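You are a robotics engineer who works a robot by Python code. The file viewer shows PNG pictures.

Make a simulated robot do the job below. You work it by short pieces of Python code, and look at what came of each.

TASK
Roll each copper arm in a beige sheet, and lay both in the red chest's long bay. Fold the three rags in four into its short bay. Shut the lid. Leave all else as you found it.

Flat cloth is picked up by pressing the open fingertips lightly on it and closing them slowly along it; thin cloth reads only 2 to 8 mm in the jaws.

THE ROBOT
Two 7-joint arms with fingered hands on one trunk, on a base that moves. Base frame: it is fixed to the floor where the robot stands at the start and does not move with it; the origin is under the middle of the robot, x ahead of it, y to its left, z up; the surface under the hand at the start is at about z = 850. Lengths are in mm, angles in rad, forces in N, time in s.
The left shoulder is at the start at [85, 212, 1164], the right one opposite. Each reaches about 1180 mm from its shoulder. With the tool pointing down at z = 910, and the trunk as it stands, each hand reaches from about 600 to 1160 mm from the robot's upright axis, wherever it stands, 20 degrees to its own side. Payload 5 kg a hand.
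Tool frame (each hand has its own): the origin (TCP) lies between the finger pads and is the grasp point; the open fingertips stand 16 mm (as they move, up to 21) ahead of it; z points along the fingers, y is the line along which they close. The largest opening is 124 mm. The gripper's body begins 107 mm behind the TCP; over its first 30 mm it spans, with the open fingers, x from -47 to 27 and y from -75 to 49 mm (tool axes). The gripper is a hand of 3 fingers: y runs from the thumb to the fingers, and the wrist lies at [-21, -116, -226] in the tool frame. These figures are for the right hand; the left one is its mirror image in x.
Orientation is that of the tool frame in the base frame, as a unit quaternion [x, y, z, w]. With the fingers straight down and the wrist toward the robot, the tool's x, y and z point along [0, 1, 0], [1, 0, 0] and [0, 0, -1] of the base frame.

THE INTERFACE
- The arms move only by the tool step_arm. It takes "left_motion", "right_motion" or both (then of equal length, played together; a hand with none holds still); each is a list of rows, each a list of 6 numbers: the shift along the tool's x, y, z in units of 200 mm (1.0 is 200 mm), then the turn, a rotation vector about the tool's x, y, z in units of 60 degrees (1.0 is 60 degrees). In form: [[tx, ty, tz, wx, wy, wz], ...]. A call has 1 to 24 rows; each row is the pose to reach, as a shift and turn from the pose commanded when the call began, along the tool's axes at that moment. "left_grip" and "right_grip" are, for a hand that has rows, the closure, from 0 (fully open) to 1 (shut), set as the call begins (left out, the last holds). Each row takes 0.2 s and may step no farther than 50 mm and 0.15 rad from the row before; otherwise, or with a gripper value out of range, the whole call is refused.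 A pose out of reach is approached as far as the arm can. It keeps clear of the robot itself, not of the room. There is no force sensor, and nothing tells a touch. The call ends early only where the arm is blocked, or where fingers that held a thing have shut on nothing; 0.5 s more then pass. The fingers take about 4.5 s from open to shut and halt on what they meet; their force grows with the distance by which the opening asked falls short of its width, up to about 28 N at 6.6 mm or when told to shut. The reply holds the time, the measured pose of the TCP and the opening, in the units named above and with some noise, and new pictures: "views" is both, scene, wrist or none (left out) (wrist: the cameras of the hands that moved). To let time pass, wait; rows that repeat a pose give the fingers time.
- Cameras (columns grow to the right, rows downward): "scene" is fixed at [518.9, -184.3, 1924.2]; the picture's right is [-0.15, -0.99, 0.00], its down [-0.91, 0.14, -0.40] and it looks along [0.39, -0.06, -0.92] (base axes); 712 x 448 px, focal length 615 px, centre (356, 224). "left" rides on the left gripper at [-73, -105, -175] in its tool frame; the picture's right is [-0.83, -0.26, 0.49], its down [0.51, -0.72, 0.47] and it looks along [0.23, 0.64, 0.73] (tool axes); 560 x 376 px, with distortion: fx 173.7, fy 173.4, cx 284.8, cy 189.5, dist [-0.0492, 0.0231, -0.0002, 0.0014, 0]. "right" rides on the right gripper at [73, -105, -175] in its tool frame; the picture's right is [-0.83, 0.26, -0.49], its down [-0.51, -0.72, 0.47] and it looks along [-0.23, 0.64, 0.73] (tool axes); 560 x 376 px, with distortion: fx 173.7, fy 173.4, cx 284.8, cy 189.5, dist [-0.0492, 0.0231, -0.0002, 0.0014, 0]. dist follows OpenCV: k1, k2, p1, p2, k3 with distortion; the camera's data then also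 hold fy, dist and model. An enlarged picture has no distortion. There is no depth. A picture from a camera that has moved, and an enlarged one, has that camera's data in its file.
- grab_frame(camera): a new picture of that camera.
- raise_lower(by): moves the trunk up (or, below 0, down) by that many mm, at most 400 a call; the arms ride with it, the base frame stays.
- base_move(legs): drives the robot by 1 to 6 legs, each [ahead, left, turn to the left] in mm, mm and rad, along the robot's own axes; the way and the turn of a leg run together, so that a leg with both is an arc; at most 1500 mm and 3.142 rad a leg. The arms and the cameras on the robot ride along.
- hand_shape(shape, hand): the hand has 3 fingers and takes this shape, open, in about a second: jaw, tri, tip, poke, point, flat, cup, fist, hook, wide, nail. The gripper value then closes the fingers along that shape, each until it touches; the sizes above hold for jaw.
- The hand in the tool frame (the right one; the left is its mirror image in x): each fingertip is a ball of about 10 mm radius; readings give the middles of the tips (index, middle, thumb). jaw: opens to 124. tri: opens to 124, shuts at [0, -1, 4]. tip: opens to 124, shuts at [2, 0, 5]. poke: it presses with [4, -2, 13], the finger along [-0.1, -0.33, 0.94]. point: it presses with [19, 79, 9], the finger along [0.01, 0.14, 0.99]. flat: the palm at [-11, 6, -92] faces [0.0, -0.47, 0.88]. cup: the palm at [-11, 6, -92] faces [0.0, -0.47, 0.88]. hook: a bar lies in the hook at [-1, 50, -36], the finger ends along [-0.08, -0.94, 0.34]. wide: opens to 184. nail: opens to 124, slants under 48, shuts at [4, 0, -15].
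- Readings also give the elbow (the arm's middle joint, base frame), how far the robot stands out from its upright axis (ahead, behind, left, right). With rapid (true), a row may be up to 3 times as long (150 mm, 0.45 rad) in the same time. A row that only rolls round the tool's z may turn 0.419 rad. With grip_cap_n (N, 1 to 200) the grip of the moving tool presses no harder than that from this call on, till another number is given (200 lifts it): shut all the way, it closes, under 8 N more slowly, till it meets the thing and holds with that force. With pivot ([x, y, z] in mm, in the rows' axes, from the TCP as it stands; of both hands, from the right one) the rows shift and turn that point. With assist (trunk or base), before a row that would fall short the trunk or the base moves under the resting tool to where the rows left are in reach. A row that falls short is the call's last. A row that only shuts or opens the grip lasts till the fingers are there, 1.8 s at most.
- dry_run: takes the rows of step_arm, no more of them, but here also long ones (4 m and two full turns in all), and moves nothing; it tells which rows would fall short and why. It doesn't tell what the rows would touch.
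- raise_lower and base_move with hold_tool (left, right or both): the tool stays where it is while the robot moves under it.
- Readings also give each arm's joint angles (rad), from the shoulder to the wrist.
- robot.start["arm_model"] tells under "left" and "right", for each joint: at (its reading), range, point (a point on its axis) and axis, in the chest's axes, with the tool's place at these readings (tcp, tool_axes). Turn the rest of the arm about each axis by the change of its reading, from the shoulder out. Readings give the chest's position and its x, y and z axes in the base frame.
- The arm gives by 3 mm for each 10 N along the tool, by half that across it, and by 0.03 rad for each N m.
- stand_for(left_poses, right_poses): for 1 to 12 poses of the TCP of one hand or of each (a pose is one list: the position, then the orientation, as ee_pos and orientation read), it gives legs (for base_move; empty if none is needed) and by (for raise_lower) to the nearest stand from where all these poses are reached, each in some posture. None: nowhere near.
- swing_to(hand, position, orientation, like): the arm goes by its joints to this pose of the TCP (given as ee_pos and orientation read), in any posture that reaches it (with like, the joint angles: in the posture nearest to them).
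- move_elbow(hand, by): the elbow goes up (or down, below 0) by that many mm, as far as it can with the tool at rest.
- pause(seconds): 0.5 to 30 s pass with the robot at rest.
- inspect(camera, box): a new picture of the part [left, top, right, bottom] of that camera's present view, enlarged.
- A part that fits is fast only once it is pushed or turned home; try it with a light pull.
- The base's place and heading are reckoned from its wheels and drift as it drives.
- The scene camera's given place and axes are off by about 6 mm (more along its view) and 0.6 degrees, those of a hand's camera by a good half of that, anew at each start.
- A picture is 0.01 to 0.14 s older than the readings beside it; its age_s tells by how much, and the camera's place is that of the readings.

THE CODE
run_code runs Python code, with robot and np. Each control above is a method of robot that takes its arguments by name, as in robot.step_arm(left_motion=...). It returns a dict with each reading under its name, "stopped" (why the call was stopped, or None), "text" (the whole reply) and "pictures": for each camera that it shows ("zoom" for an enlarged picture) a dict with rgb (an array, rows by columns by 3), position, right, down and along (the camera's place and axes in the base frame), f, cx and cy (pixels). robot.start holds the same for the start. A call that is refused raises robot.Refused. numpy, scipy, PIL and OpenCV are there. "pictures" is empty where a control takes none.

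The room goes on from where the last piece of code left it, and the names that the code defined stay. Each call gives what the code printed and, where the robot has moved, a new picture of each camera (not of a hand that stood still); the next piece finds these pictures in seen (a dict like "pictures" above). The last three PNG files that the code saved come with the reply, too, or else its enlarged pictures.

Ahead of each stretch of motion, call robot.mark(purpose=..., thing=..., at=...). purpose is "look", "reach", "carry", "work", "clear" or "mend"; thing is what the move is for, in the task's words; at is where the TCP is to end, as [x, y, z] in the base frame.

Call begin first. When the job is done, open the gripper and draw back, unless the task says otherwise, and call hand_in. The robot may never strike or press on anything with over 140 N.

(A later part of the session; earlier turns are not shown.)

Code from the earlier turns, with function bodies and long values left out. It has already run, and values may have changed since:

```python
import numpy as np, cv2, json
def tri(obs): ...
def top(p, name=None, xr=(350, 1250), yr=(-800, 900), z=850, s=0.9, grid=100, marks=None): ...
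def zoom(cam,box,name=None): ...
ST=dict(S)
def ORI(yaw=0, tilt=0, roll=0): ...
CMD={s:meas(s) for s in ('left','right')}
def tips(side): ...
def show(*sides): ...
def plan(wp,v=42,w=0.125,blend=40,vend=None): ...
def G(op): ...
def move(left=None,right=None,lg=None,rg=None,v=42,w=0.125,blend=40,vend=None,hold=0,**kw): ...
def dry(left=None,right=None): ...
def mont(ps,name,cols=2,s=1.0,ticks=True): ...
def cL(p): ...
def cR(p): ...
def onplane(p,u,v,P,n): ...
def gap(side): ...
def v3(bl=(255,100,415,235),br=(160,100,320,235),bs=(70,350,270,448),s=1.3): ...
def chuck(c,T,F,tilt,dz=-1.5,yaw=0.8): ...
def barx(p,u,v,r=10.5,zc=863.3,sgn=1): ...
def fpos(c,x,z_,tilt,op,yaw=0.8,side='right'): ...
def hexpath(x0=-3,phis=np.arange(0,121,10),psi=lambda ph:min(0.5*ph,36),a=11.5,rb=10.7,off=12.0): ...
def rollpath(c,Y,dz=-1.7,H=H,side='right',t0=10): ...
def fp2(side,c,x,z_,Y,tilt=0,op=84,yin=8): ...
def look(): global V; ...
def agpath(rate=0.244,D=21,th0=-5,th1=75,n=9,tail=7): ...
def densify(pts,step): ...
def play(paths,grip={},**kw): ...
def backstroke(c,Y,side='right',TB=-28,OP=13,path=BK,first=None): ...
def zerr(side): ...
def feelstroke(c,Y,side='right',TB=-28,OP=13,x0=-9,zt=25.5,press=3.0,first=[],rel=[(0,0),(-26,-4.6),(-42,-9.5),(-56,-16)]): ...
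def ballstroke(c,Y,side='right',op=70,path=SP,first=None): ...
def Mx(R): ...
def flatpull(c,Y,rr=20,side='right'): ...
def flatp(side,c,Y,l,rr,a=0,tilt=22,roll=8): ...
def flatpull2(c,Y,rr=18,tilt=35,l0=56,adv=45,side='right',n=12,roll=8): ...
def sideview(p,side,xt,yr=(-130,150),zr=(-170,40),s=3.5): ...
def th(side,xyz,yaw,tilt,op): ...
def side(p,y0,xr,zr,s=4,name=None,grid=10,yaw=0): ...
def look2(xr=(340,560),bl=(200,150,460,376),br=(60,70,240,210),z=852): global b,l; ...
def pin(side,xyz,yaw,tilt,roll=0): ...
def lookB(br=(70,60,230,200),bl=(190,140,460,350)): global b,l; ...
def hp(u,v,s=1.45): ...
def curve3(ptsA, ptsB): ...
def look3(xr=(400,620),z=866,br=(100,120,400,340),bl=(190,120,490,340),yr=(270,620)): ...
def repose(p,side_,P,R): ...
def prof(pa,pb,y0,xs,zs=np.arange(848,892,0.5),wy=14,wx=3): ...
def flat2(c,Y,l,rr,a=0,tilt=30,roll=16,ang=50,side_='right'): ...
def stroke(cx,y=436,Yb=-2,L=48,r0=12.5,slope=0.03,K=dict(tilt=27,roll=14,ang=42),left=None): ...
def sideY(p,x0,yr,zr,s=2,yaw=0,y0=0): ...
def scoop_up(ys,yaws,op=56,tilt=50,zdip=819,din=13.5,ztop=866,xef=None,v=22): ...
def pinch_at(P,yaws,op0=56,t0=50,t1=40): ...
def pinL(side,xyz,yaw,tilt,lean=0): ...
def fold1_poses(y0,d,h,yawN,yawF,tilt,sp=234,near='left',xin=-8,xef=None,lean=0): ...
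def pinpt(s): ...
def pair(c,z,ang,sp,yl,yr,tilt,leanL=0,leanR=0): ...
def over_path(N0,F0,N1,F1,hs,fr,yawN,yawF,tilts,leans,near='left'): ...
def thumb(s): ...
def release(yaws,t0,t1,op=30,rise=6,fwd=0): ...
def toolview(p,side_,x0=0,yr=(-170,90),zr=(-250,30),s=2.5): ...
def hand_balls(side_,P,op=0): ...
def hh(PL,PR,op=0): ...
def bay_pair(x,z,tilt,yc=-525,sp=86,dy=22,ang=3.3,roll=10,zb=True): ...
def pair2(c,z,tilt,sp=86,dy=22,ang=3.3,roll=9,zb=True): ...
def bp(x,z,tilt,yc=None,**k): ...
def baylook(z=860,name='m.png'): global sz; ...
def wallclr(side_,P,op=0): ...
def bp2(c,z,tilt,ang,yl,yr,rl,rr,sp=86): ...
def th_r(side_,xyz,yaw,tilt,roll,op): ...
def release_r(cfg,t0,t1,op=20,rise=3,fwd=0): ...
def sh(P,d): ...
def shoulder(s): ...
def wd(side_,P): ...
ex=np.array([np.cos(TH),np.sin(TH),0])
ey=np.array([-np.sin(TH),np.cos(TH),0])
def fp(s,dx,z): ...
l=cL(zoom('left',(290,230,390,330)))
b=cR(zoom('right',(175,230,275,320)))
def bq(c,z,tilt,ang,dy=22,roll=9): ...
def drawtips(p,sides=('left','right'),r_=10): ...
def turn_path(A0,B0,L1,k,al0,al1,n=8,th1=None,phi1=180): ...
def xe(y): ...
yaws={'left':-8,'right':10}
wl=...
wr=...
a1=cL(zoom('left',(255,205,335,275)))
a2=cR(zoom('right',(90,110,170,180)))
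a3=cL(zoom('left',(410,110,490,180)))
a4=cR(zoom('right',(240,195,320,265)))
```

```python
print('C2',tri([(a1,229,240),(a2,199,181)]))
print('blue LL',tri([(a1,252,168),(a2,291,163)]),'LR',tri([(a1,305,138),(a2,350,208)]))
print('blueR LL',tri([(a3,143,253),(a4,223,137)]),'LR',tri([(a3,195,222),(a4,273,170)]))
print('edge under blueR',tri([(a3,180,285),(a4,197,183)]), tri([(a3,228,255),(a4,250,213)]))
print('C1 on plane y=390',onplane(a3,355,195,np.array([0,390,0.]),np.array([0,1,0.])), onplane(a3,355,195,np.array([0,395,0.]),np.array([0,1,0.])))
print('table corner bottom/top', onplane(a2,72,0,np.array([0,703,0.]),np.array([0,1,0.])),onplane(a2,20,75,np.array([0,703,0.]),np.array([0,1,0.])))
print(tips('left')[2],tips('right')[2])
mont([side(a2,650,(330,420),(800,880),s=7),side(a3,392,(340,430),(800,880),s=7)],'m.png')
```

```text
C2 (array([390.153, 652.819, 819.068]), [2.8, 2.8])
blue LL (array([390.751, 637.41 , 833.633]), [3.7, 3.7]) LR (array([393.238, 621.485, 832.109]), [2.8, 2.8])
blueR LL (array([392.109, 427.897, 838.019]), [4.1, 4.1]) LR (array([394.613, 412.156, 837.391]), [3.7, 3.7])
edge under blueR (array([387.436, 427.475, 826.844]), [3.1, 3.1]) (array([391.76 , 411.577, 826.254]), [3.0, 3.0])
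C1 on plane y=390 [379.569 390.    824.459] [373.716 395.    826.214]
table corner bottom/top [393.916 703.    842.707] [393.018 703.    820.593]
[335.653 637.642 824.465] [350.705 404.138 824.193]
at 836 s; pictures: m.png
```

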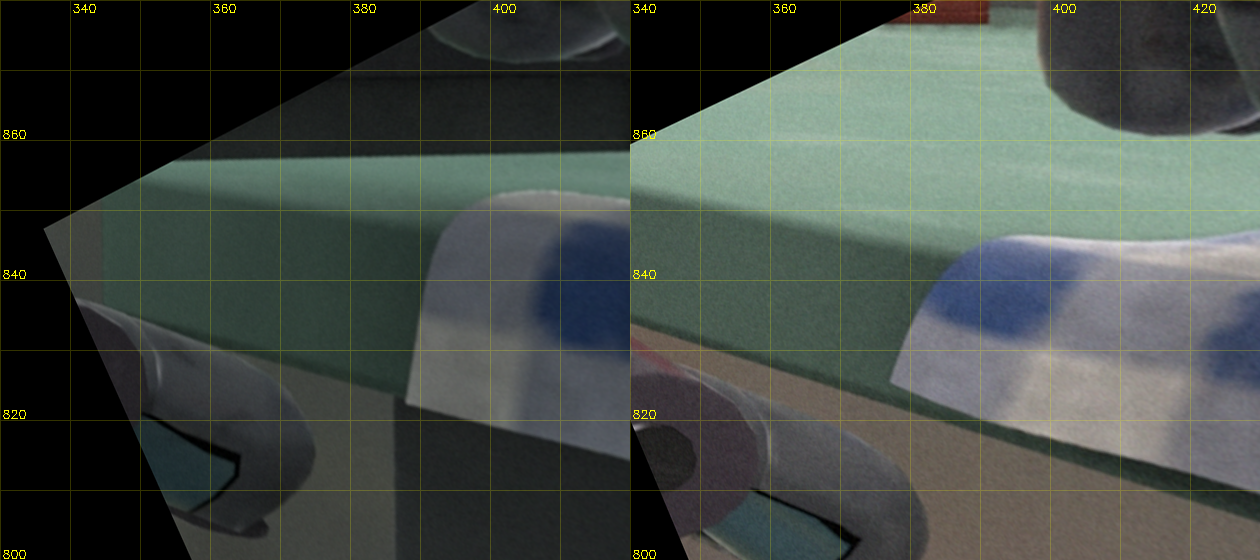

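```python
def fpose(s,xyz):
    p,R=CMD[s]; loc=np.array(ST[s+'_fingertips'])[:2].mean(0); return (np.array(xyz,float)-R@loc,R)
FL=lambda x,z: fpose('left',(x,630,z)); FR=lambda x,z: fpose('right',(x,411,z))
wl=[FL(396,874),FL(396,861)]; wr=[FR(411,876),FR(411,863.5)]
wl2=[FL(406.5,861)]; wr2=[FR(418.5,863.5)]
print([wd('left',p) for p in wl+wl2],[wd('right',p) for p in wr+wr2])
robot.mark(purpose='mend',thing='blue rag',at=[406,630,861])
move(wl,wr,v=12,blend=4)
print(zerr('left'),zerr('right'),tips('left').round(1).tolist(),tips('right').round(1).tolist())
move(wl2,wr2,v=5)
print(zerr('left'),zerr('right'),tips('left').round(1).tolist(),tips('right').round(1).tolist())
def edgelook():
    global a1,a2,a3,a4
    a1=cL(zoom('left',(245,175,345,275))); a2=cR(zoom('right',(70,80,190,190))); a3=cL(zoom('left',(380,85,500,195))); a4=cR(zoom('right',(230,165,330,265)))
    mont([a1,a2,a3,a4],'h.png')
    mont([side(a2,650,(330,440),(795,885),s=6),side(a3,392,(340,450),(795,885),s=6)],'m.png')
edgelook()
```

```text
[455, 466, 469] [501, 511, 514]
-0.02473065176752698 -0.2284054696971225 [[395.8, 617.7, 860.8], [399.3, 642.3, 861.1], [346.2, 633.0, 804.5]] [[409.1, 423.3, 863.2], [413.2, 398.5, 863.5], [360.1, 404.1, 805.9]]
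-0.524730651767527 -0.02840546969719071 [[406.1, 617.7, 860.3], [409.7, 642.3, 860.6], [356.7, 633.2, 804.0]] [[415.4, 422.6, 863.5], [418.6, 398.3, 862.8], [366.5, 403.6, 806.1]]
at 838 s; pictures: scene, right, left, h.png, m.png
```

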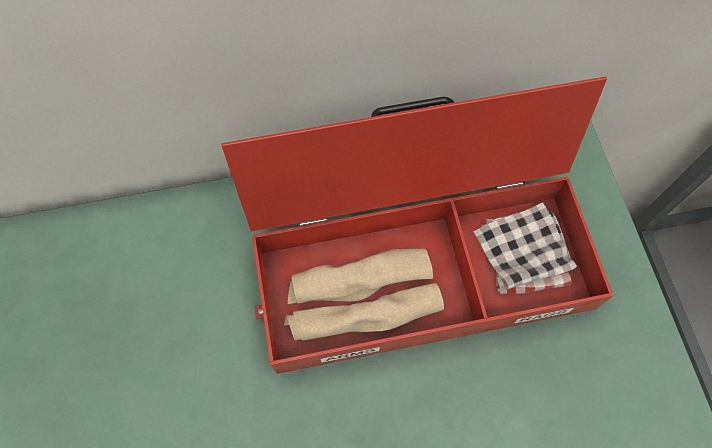

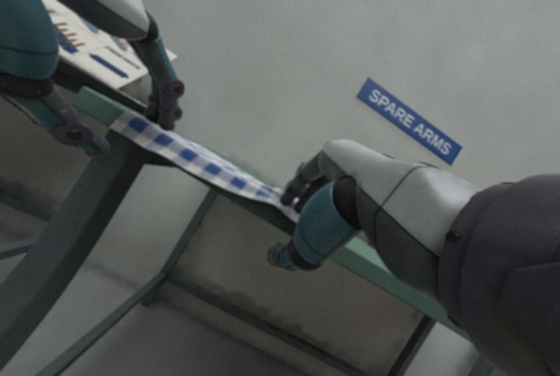

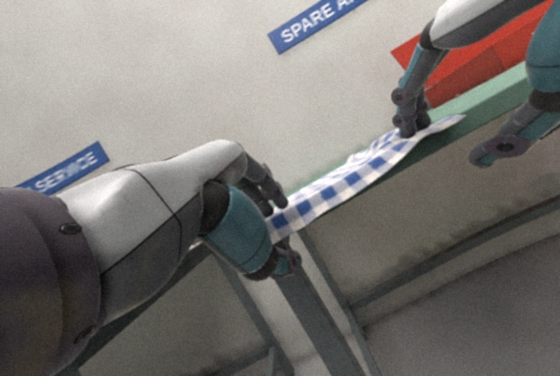

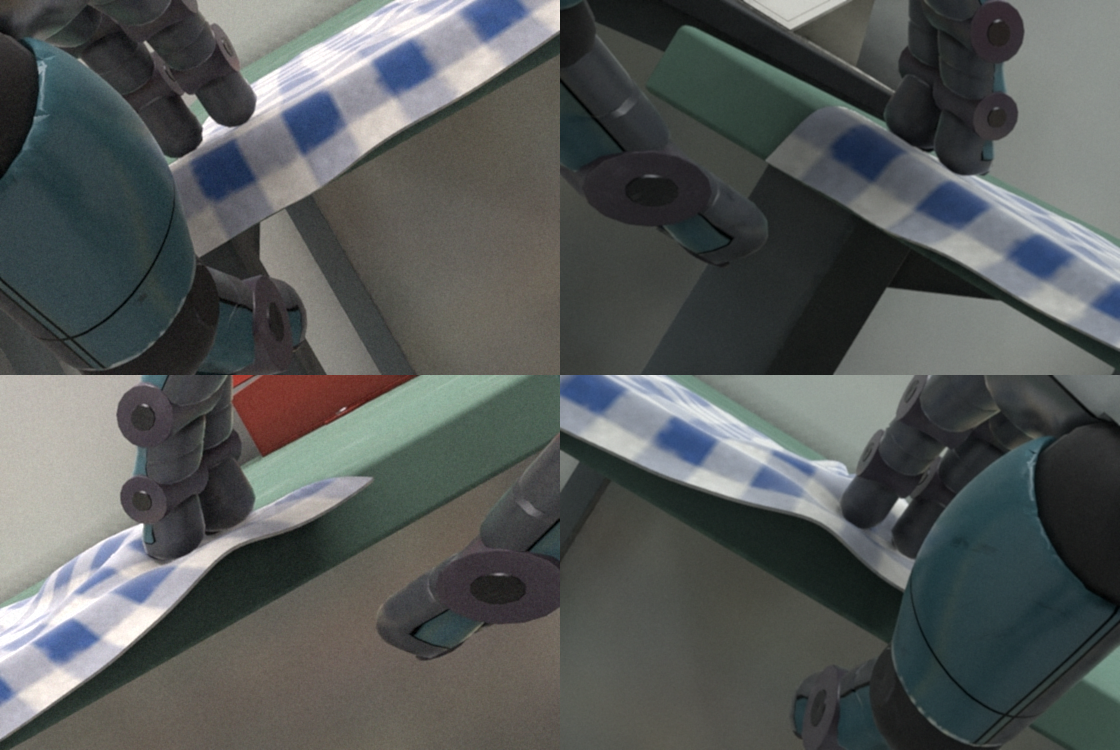

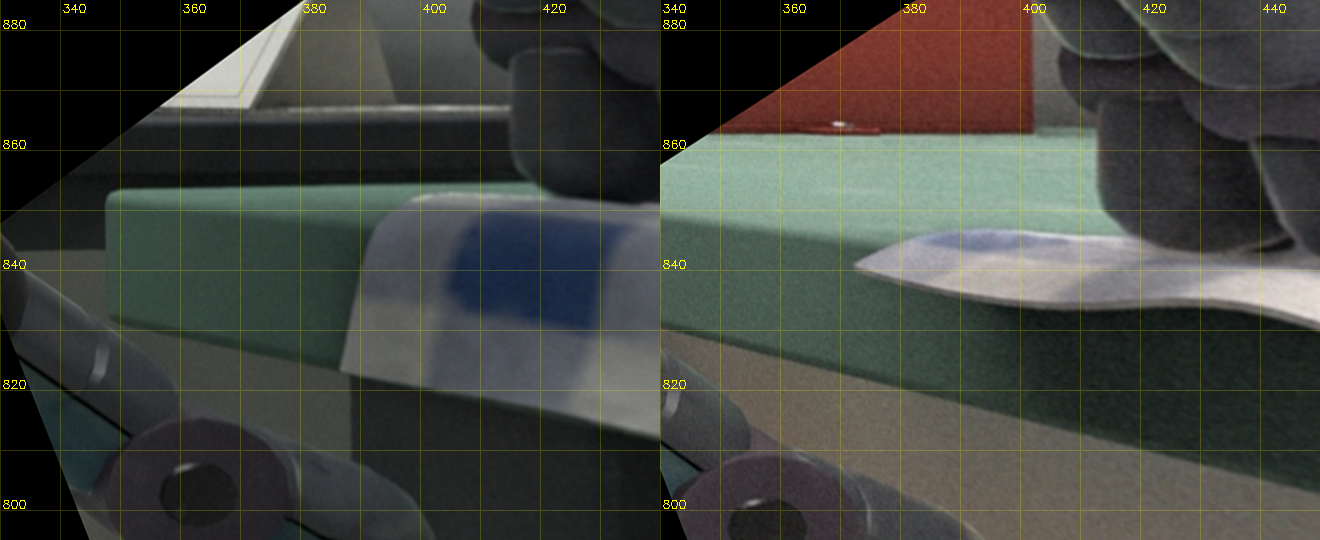

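```python
def fpose2(s,xyz,yaw,tilt):
    R=ORI(yaw,tilt); loc=np.array(ST[s+'_fingertips'])[:2].mean(0); return (np.array(xyz,float)-R@loc,R)
move([fpose2('left',(405,630,858),-8,46)],None,v=5,w=0.05)
print(zerr('left'),tips('left').round(1).tolist(),ST['left_fingertips'])
move([fpose2('left',(415,630,858),-8,45)],None,v=5)
print(zerr('left'),tips('left').round(1).tolist(),ST['left_fingertips'])
edgelook()
```

```text
0.3229886845568899 [[405.1, 618.3, 858.8], [409.0, 643.9, 858.7], [351.2, 633.8, 805.5]] [[-8.6, 38.2, 5.1], [17.3, 38.7, 5.3], [0.4, -38.7, 4.0]]
0.9497003214318056 [[413.7, 617.9, 859.0], [416.2, 641.7, 859.7], [359.4, 632.9, 806.5]] [[-7.7, 37.9, 5.2], [16.2, 38.0, 4.2], [0.4, -38.7, 4.0]]
at 841 s; pictures: scene, left, h.png, m.png
```

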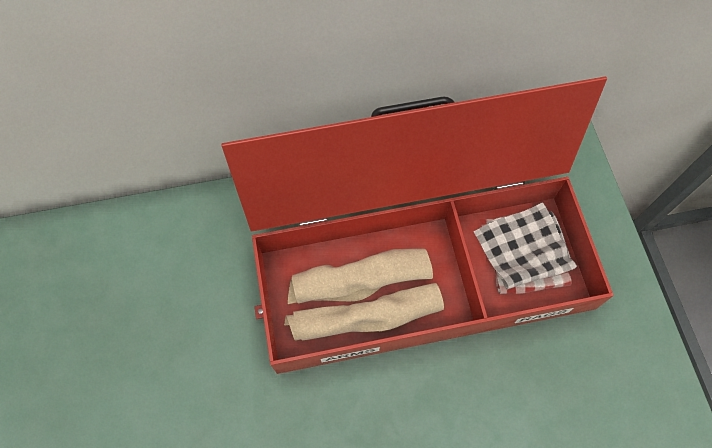

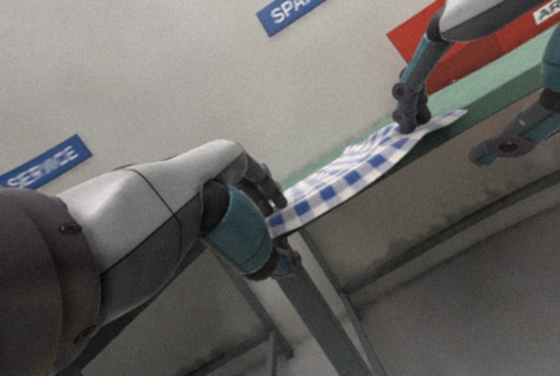

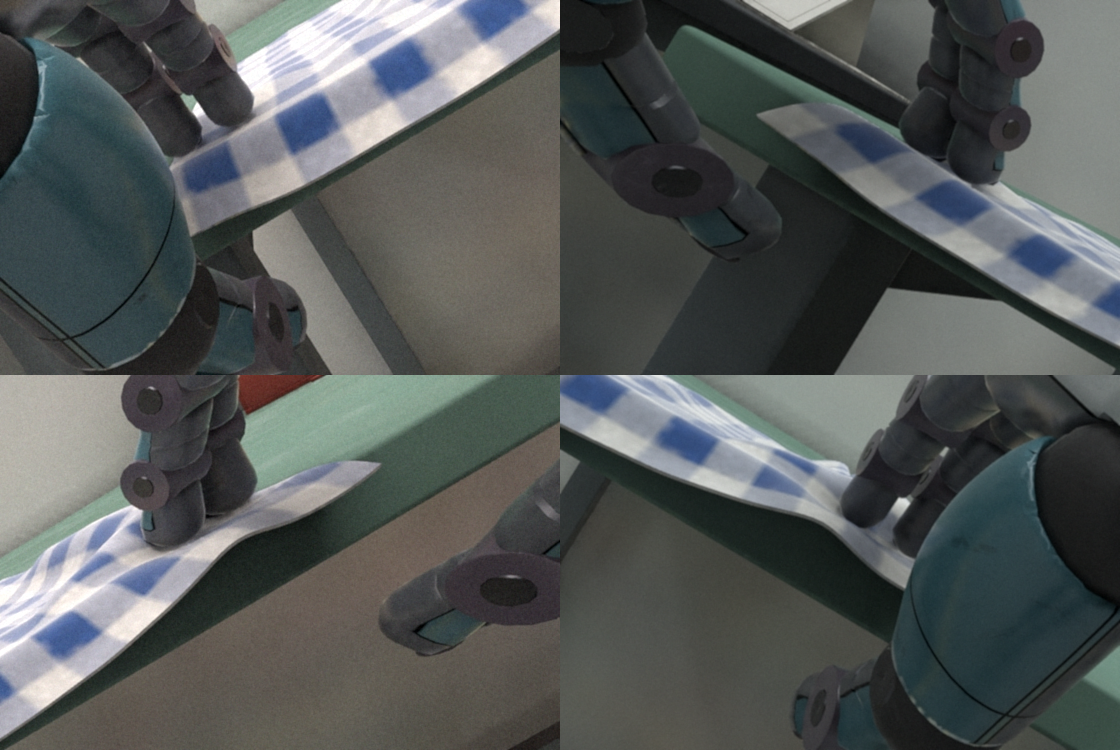

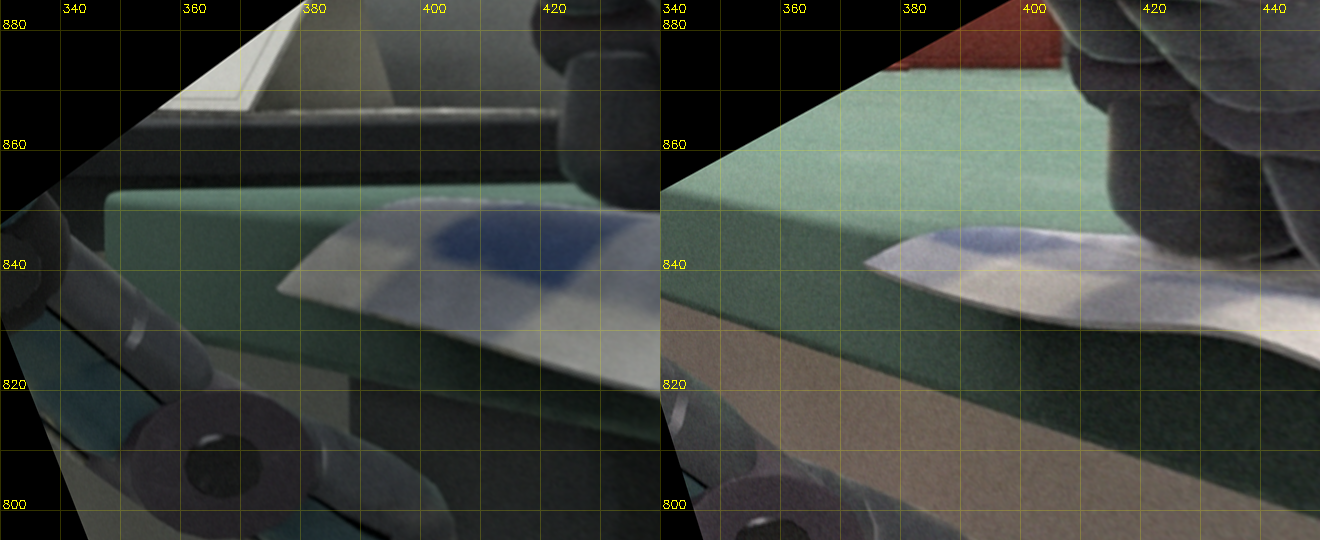

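```python
robot.mark(purpose='reach',thing='blue rag',at=[390,637,880])
xl=xe(637)-13.5; xr_=xe(404)-13.5
wl=[th('left',(xl,637,817),-8,48,56),th('left',(xl,637,840),-8,50,56),th('left',(xl,637,863),-8,50,56)]
wr=[th('right',(xr_,404,819),10,50,56),th('right',(xr_,404,843),10,50,56),th('right',(xr_,404,867),10,50,56)]
move(wl,wr,v=14,blend=6)
show()
edgelook()
```

```text
left pos [396.4 634.7 893. ] ytr [-8.  50.1 -0.1] err [ 1.   0.4 -0.6] open 56.2 tips [[424.2, 623.6, 918.1], [427.3, 647.4, 917.5], [374.0, 637.7, 861.3]]
right pos [407.4 408.  896.4] ytr [10.1 50.1 -0.1] err [-0.5 -0.5 -1.2] open 54.8 tips [[433.5, 422.3, 921.3], [438.5, 398.6, 922.1], [385.1, 403.5, 864.2]]
at 843 s; pictures: scene, right, left, h.png, m.png
```

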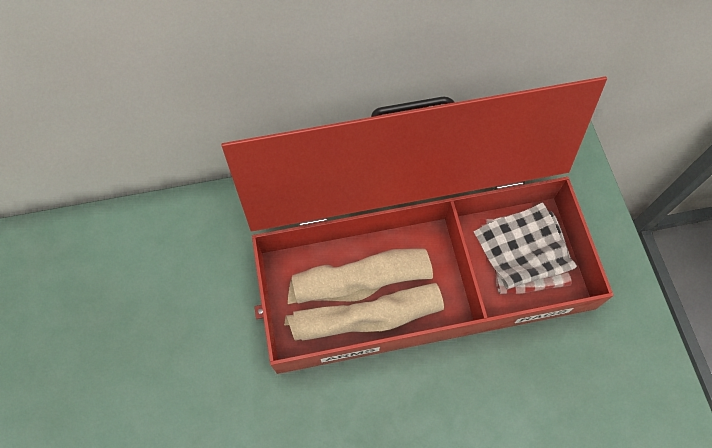

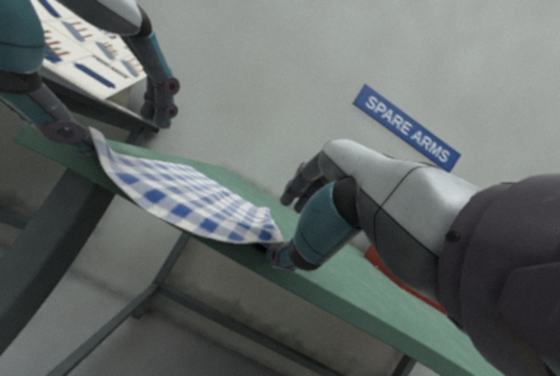

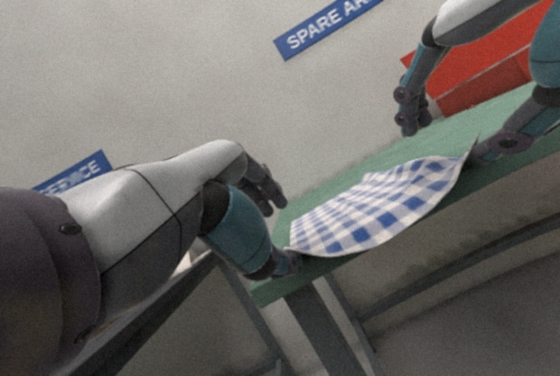

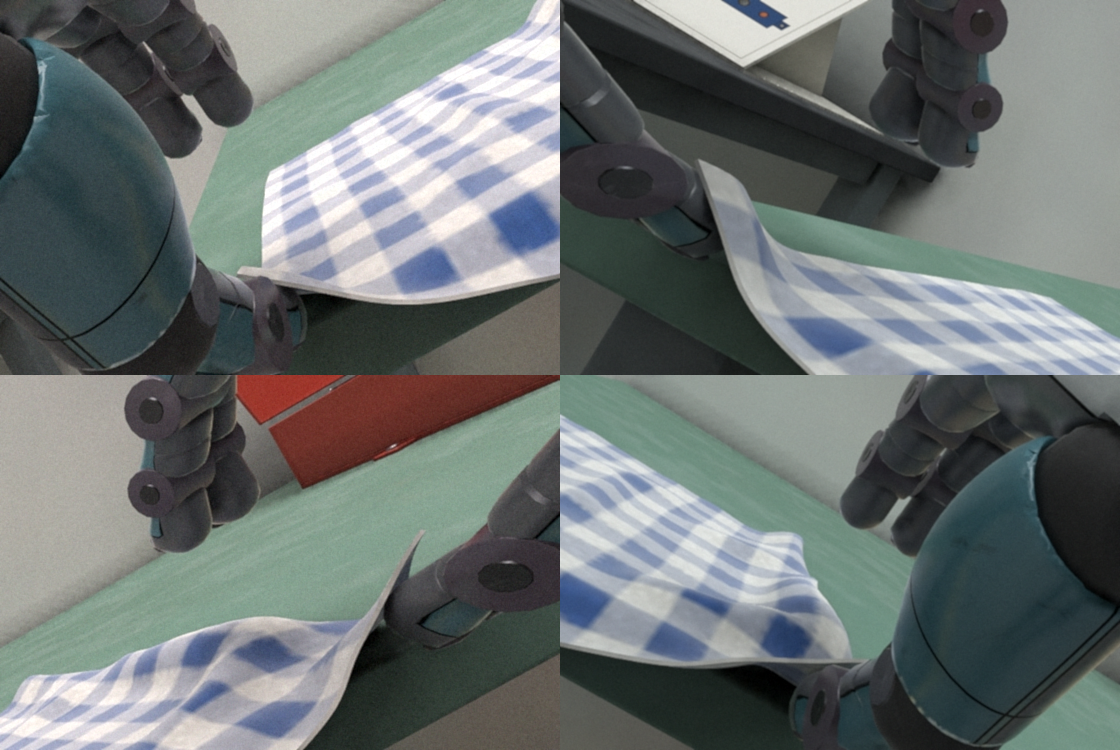

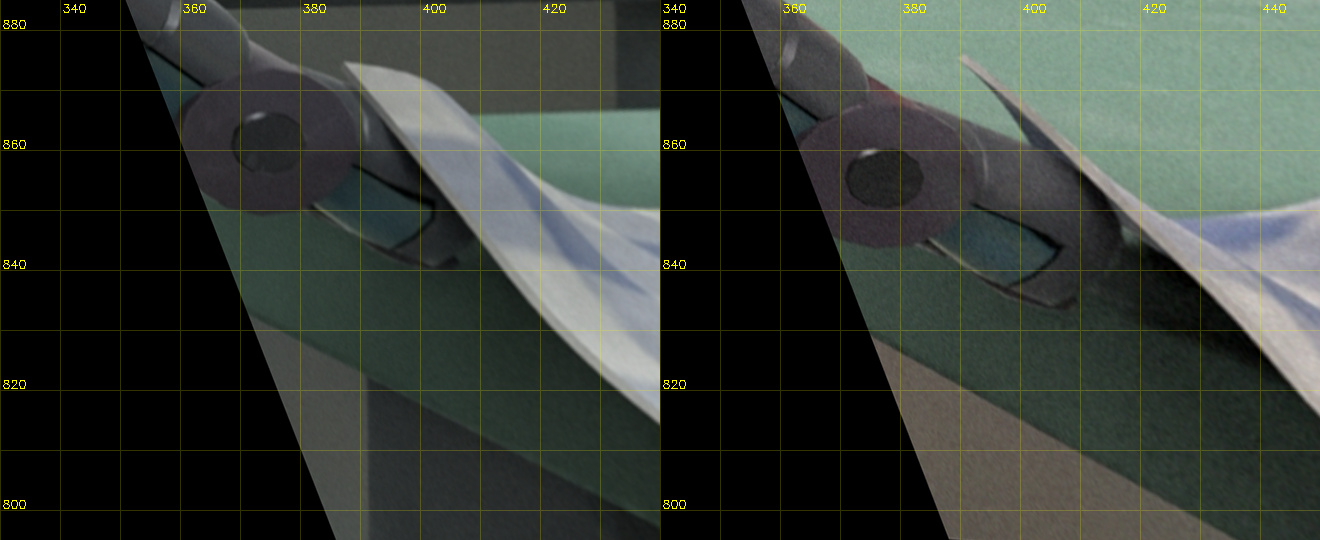

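```python
P={'left':(xe(637)-9.5,638,862),'right':(xe(404)-9.5,404,865.5)}
pinch_at(P,yaws,op0=56,t0=50,t1=31)
show(); print(gap('left'),gap('right'))
edgelook()
```

```text
left pos [384.6 637.7 869. ] ytr [-8.1 30.9  0.2] err [ 0.8  0.6 -0.6] open 0.0 tips [[393.1, 627.1, 867.2], [386.2, 654.4, 865.7], [383.4, 637.3, 864.7]]
right pos [396.6 405.3 871.9] ytr [10.2 30.9  0.1] err [ 0.1 -0.1 -1.2] open 0.0 tips [[401.0, 415.2, 868.6], [402.3, 391.5, 869.6], [389.2, 402.8, 863.4]]
[14.3 17.3] [17.9 18.3]
at 846 s; pictures: scene, right, left, h.png, m.png
```

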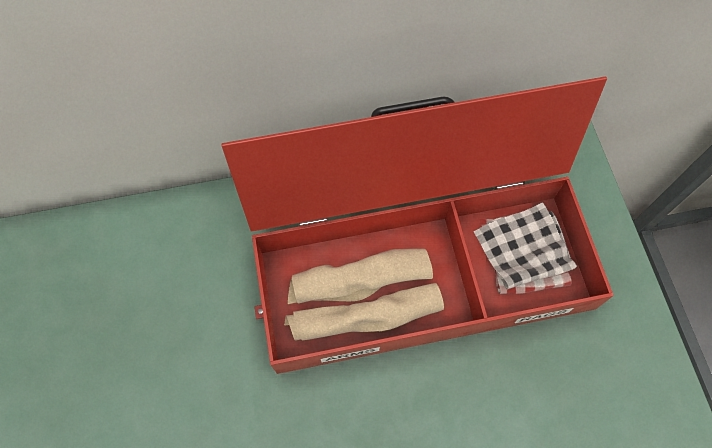

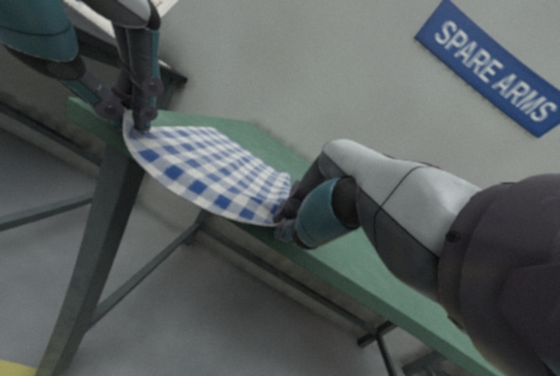

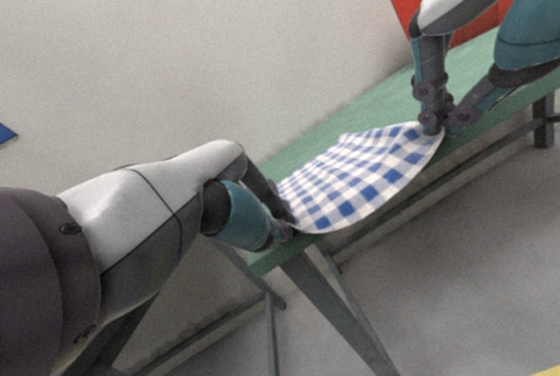

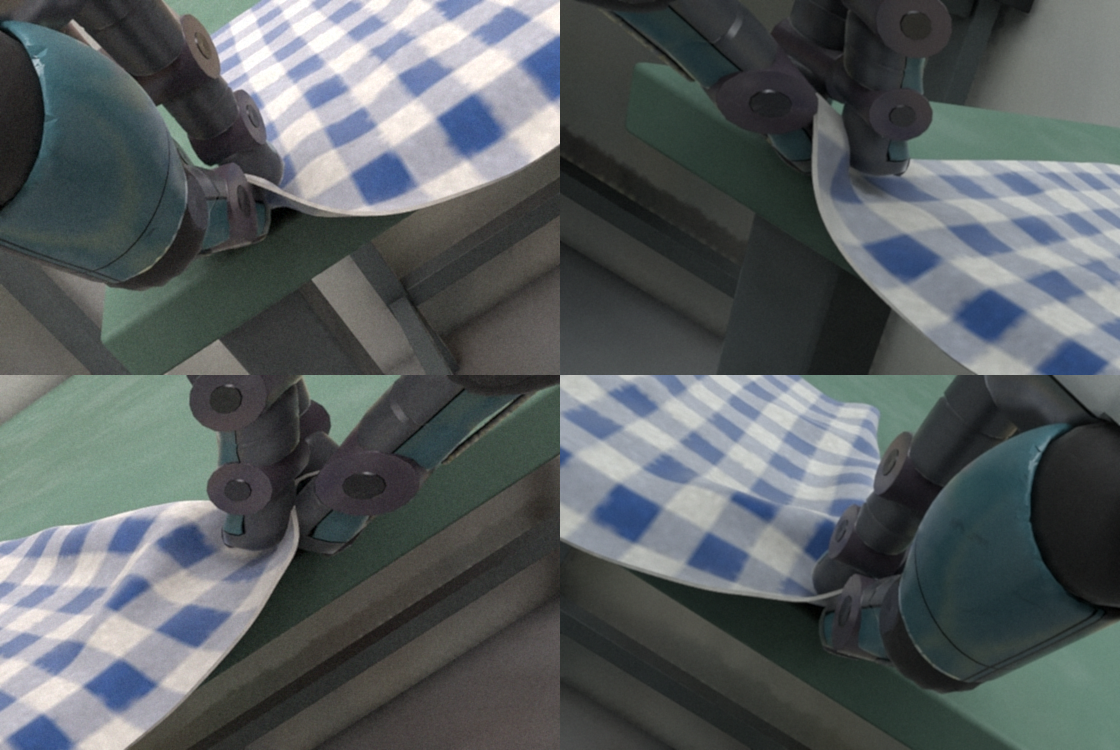

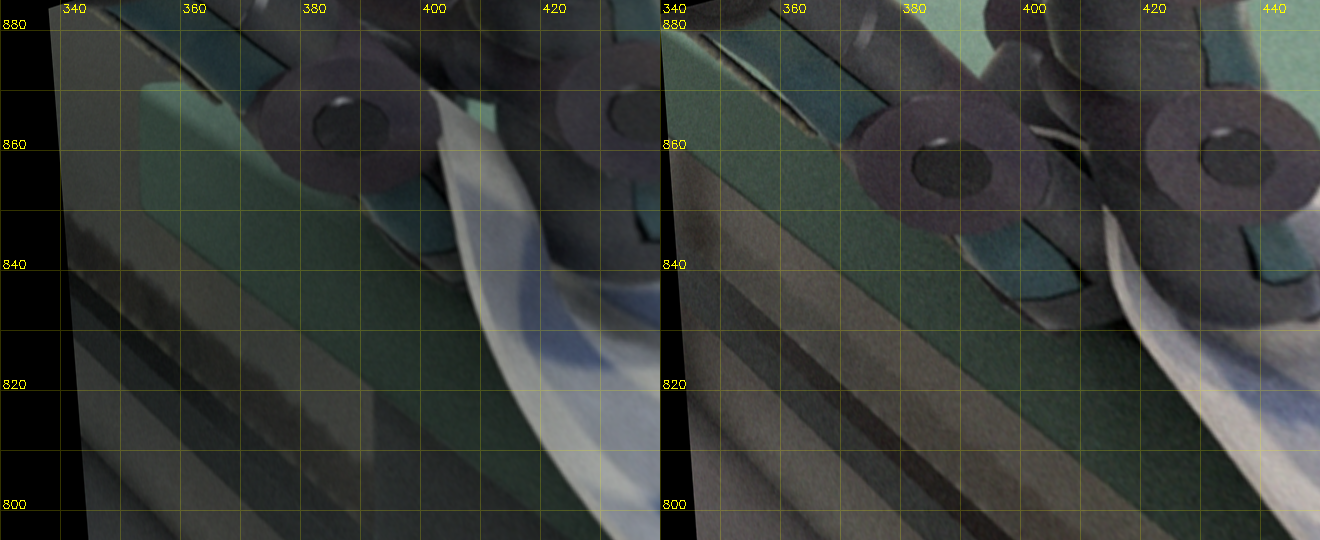

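```python
c1=cL(zoom('left',(262,205,322,250))); c2=cR(zoom('right',(100,90,165,150))); c3=cL(zoom('left',(410,90,475,150))); c4=cR(zoom('right',(255,200,315,250)))
mont([c1,c2,c3,c4],'h.png',s=1.4)
print(ST['left_fingertips'],ST['right_fingertips'])
```

```text
[[-9.4, 7.6, 6.4], [16.8, -2.1, 2.5], [-0.5, -3.1, 3.2]] [[8.9, 3.8, 5.9], [-14.6, 1.4, 3.5], [-1.0, -10.9, 3.6]]
at 846 s; pictures: h.png
```

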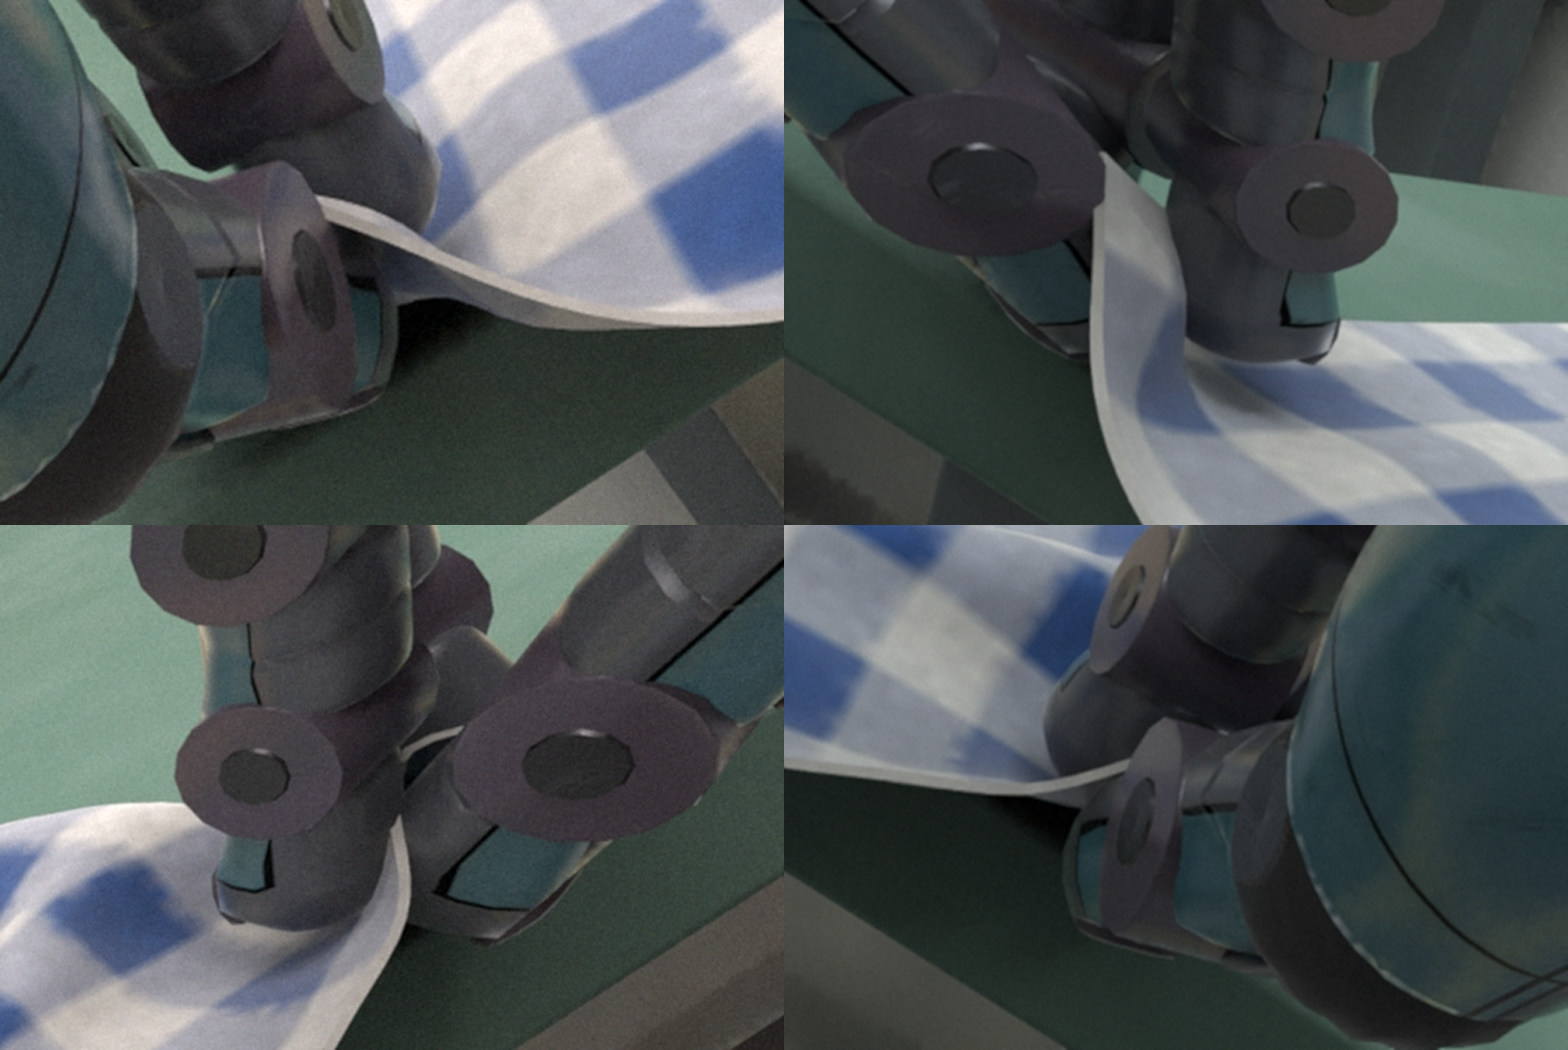

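```python
print(ex,ey,pinpt('left'),pinpt('right'))
Y0=520; SP=232; XIN=-7
fp=fold1_poses(Y0,-10,295,68,88,0,sp=SP,xin=XIN,lean=18)
W=[pair((398,521),925,-87,SP,-7,10,26),pair((438,521),1025,-72,SP,5,23,16),pair((482,526),1110,-38,SP,33,52,8,leanL=8),(fp['left'],fp['right'])]
wl=[w[0] for w in W]; wr=[w[1] for w in W]
pa=plan({'left':wl,'right':wr},26,0.10,50)
print([hh(p,q,0) for p,q in zip(pa['left'],pa['right'])]); print([round(np.linalg.norm((p[0]+p[1]@[0,0,5.5])-(q[0]+q[1]@[0,0,5.5]))) for p,q in zip(pa['left'],pa['right'])])
print([wd('left',p) for p in pa['left']],[wd('right',p) for p in pa['right']])
r=dry(wl,wr)
```

```text
[0.998 0.055 0.   ] [-0.055  0.998  0.   ] [386.494 636.733 864.846] [399.21  405.895 868.346]
[98.0, 95.7, 93.1, 91.4, 90.3, 89.2, 86.7, 82.3, 76.9, 71.8, 68.0, 64.0, 58.3, 50.1, 41.8, 34.4, 29.2, 27.9, 30.2, 33.3, 35.8]
[231, 232, 231, 230, 230, 230, 228, 226, 223, 222, 222, 223, 222, 220, 219, 217, 218, 220, 225, 229, 232]
[385, 366, 349, 332, 318, 307, 298, 291, 288, 289, 294, 304, 316, 330, 345, 362, 380, 399, 416, 427, 435] [442, 429, 422, 417, 418, 424, 437, 453, 473, 498, 525, 555, 586, 610, 634, 659, 684, 709, 733, 748, 758]
left hand would fall short: row 2, 3, 4 (row 2: joint 4 at its end (1 is at the shoulder); short by 100.0 mm and 0.262 rad; another posture of the arm reaches the last pose; with assist the robot looks for a place from which the rows are in reach)
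left fingertips at the last pose, as now bent (base frame): [[397.0, 534.0, 1141.0], [371.0, 534.0, 1153.0], [385.0, 526.0, 1148.0]]
right fingertips at the last pose, as now bent (base frame): [[608.0, 547.0, 1145.0], [632.0, 543.0, 1146.0], [617.0, 533.0, 1147.0]]
at 846 s; pictures: scene
```

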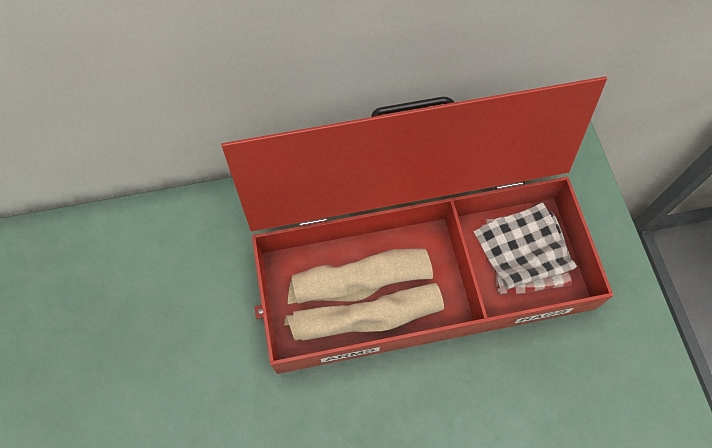

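```python
W=[pair((425,521),905,-87,SP,-7,10,20),pair((495,521),985,-80,SP,-1,16,10,leanL=3),pair((545,524),1075,-58,SP,16,36,4,leanL=9),pair((535,528),1130,-28,SP,41,61,2,leanL=15),(fp['left'],fp['right'])]
wl=[w[0] for w in W]; wr=[w[1] for w in W]
pa=plan({'left':wl,'right':wr},26,0.10,50)
print([hh(p,q,0) for p,q in zip(pa['left'],pa['right'])]); print([round(np.linalg.norm((p[0]+p[1]@[0,0,5.5])-(q[0]+q[1]@[0,0,5.5]))) for p,q in zip(pa['left'],pa['right'])])
print([wd('left',p) for p in pa['left']],[wd('right',p) for p in pa['right']])
r=dry(wl,wr)
```

```text
[96.8, 92.6, 89.1, 87.0, 85.0, 82.7, 79.5, 77.0, 74.5, 72.2, 69.9, 65.4, 58.7, 51.6, 45.0, 38.7, 32.6, 28.5, 25.8, 25.5, 28.9, 32.7, 35.8]
[231, 232, 232, 232, 232, 231, 230, 229, 228, 228, 228, 227, 226, 224, 224, 224, 224, 224, 224, 224, 227, 230, 232]
[390, 382, 380, 380, 384, 390, 397, 401, 405, 410, 415, 420, 421, 420, 419, 420, 422, 422, 424, 427, 430, 433, 435] [448, 447, 451, 458, 468, 480, 496, 512, 530, 550, 572, 597, 616, 635, 653, 671, 688, 704, 718, 731, 744, 753, 758]
every row is in reach
left fingertips at the last pose, as now bent (base frame): [[397.0, 534.0, 1141.0], [371.0, 534.0, 1153.0], [385.0, 526.0, 1148.0]]
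right fingertips at the last pose, as now bent (base frame): [[608.0, 547.0, 1145.0], [632.0, 543.0, 1146.0], [617.0, 533.0, 1147.0]]
at 846 s; pictures: scene
```

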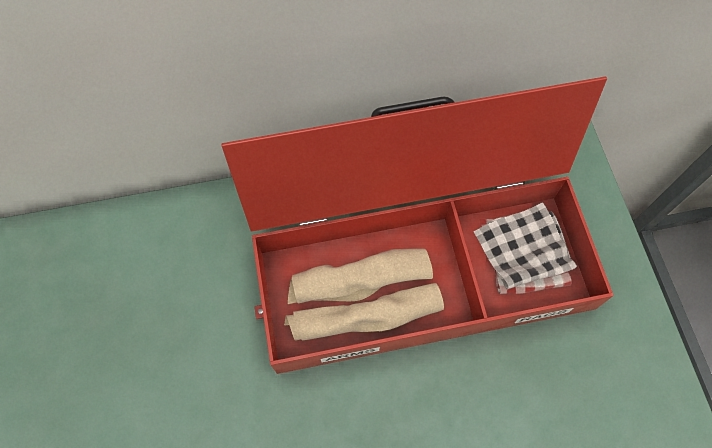

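```python
robot.mark(purpose='work',thing='blue rag',at=[385,530,1146])
play(pa)
show(); print(gap('left'),gap('right'))
pL=cL(robot.grab_frame(camera='left')['pictures']['left']); pR=cR(robot.grab_frame(camera='right')['pictures']['right'])
mont([side(pL,530,(330,700),(830,1180),s=2,grid=20,yaw=3.15),side(pR,530,(330,700),(830,1180),s=2,grid=20,yaw=3.15)],'m.png')
```

```text
left pos [ 388.4  530.2 1150.9] ytr [66.9 -6.6 16.6] err [ 1.8  0.1 -0.3] open 0.0 tips [[398.4, 532.6, 1141.3], [372.0, 534.3, 1153.6], [385.6, 527.5, 1149.0]]
right pos [ 616.5  543.2 1151.1] ytr [87.9  0.1 -0.1] err [-0.   0.3 -0.4] open 0.0 tips [[607.1, 546.6, 1146.2], [630.5, 546.0, 1146.4], [619.6, 534.7, 1147.3]]
[15.8 15.8] [17.3 15.7]
at 852 s; pictures: scene, right, left, m.png
```

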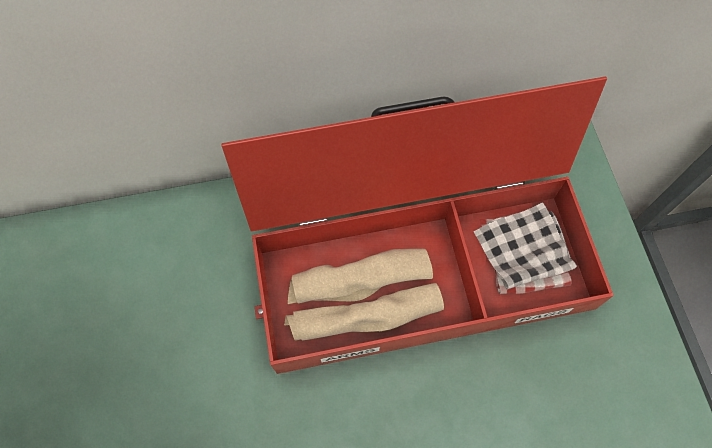

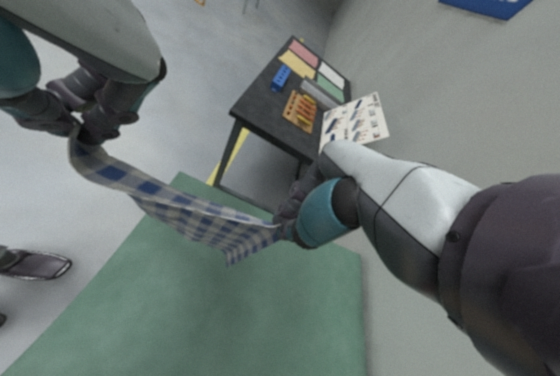

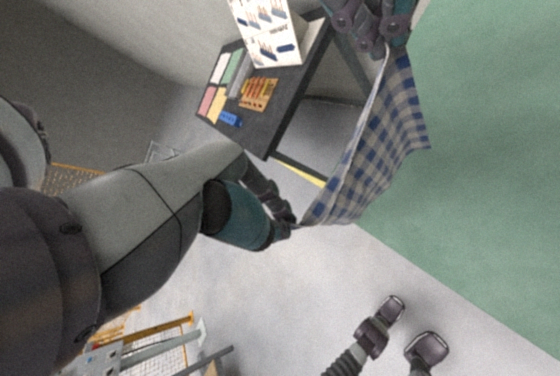

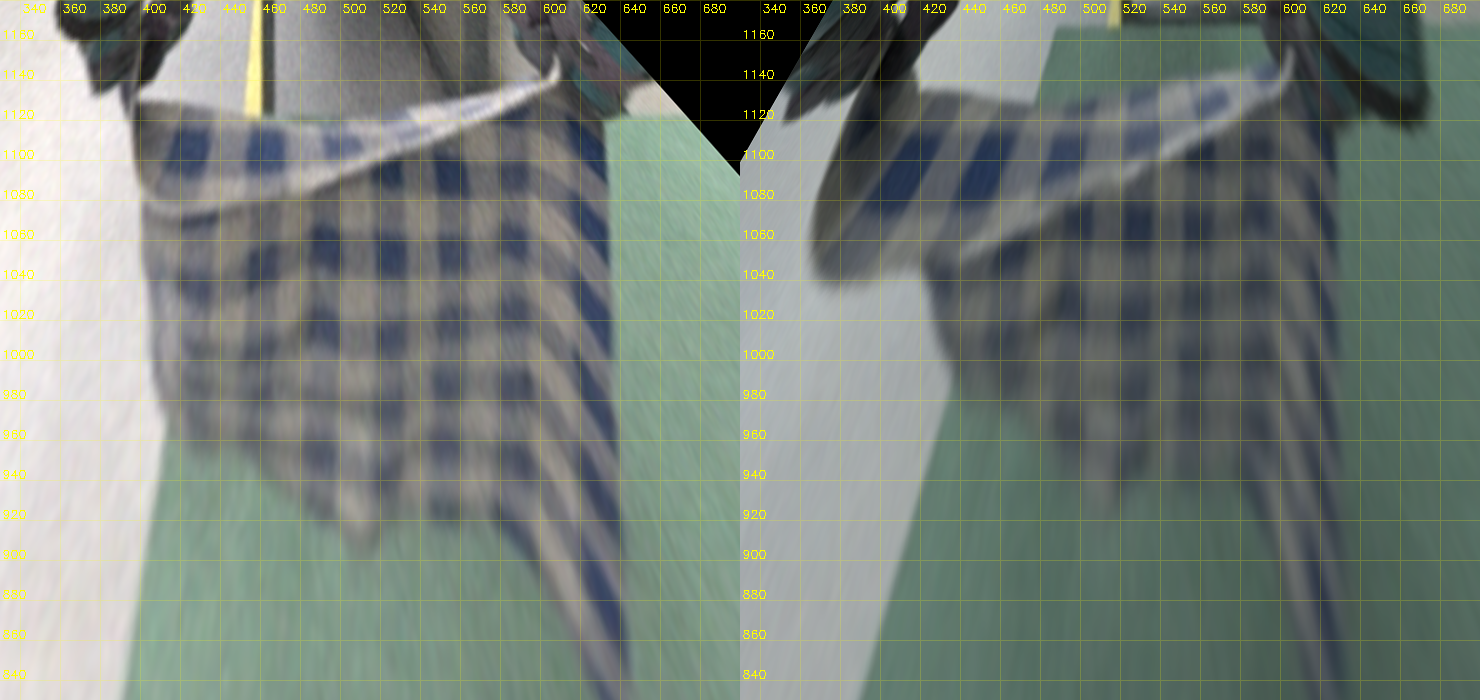

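```python
c1=cL(zoom('left',(285,35,455,245))); c2=cR(zoom('right',(55,120,300,280)))
mont([c1,c2],'h.png',s=1.7)
print(c1['rgb'].shape)
```

```text
(375, 560, 3)
at 854 s; pictures: h.png
```

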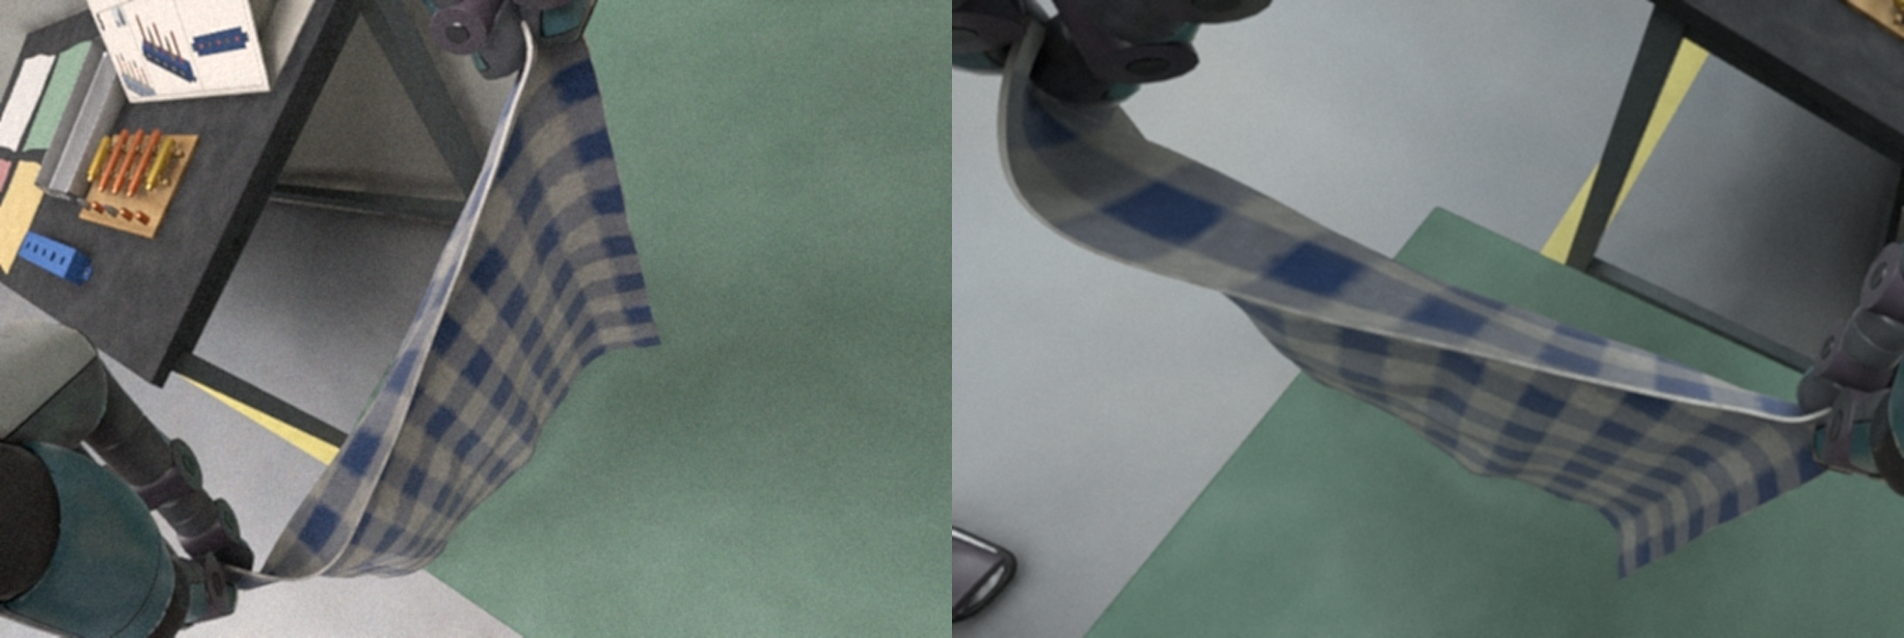

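```python
k=1.7
for n,p,q in [('C4',(660,345),(667,578)),('kink',(600,352),(665,515)),('bump',(530,457),(535,476)),('near',(443,552),(372,385))]:
    print(n,tri([(c1,p[0]/k,p[1]/k),(c2,q[0]/k,q[1]/k)]))
print(pinpt('left'),pinpt('right'),xe(Y0))
```

```text
C4 (array([615.115, 515.305, 879.367]), [2.4, 2.4])
kink (array([598.025, 545.092, 880.864]), [4.4, 4.4])
bump (array([516.492, 547.72 , 846.989]), [0.4, 0.4])
near (array([417.016, 550.986, 874.844]), [1.4, 1.4])
[ 384.85   529.985 1146.   ] [ 616.5    542.733 1146.   ] 392.4
at 854 s; pictures: none, as the robot has not moved
```

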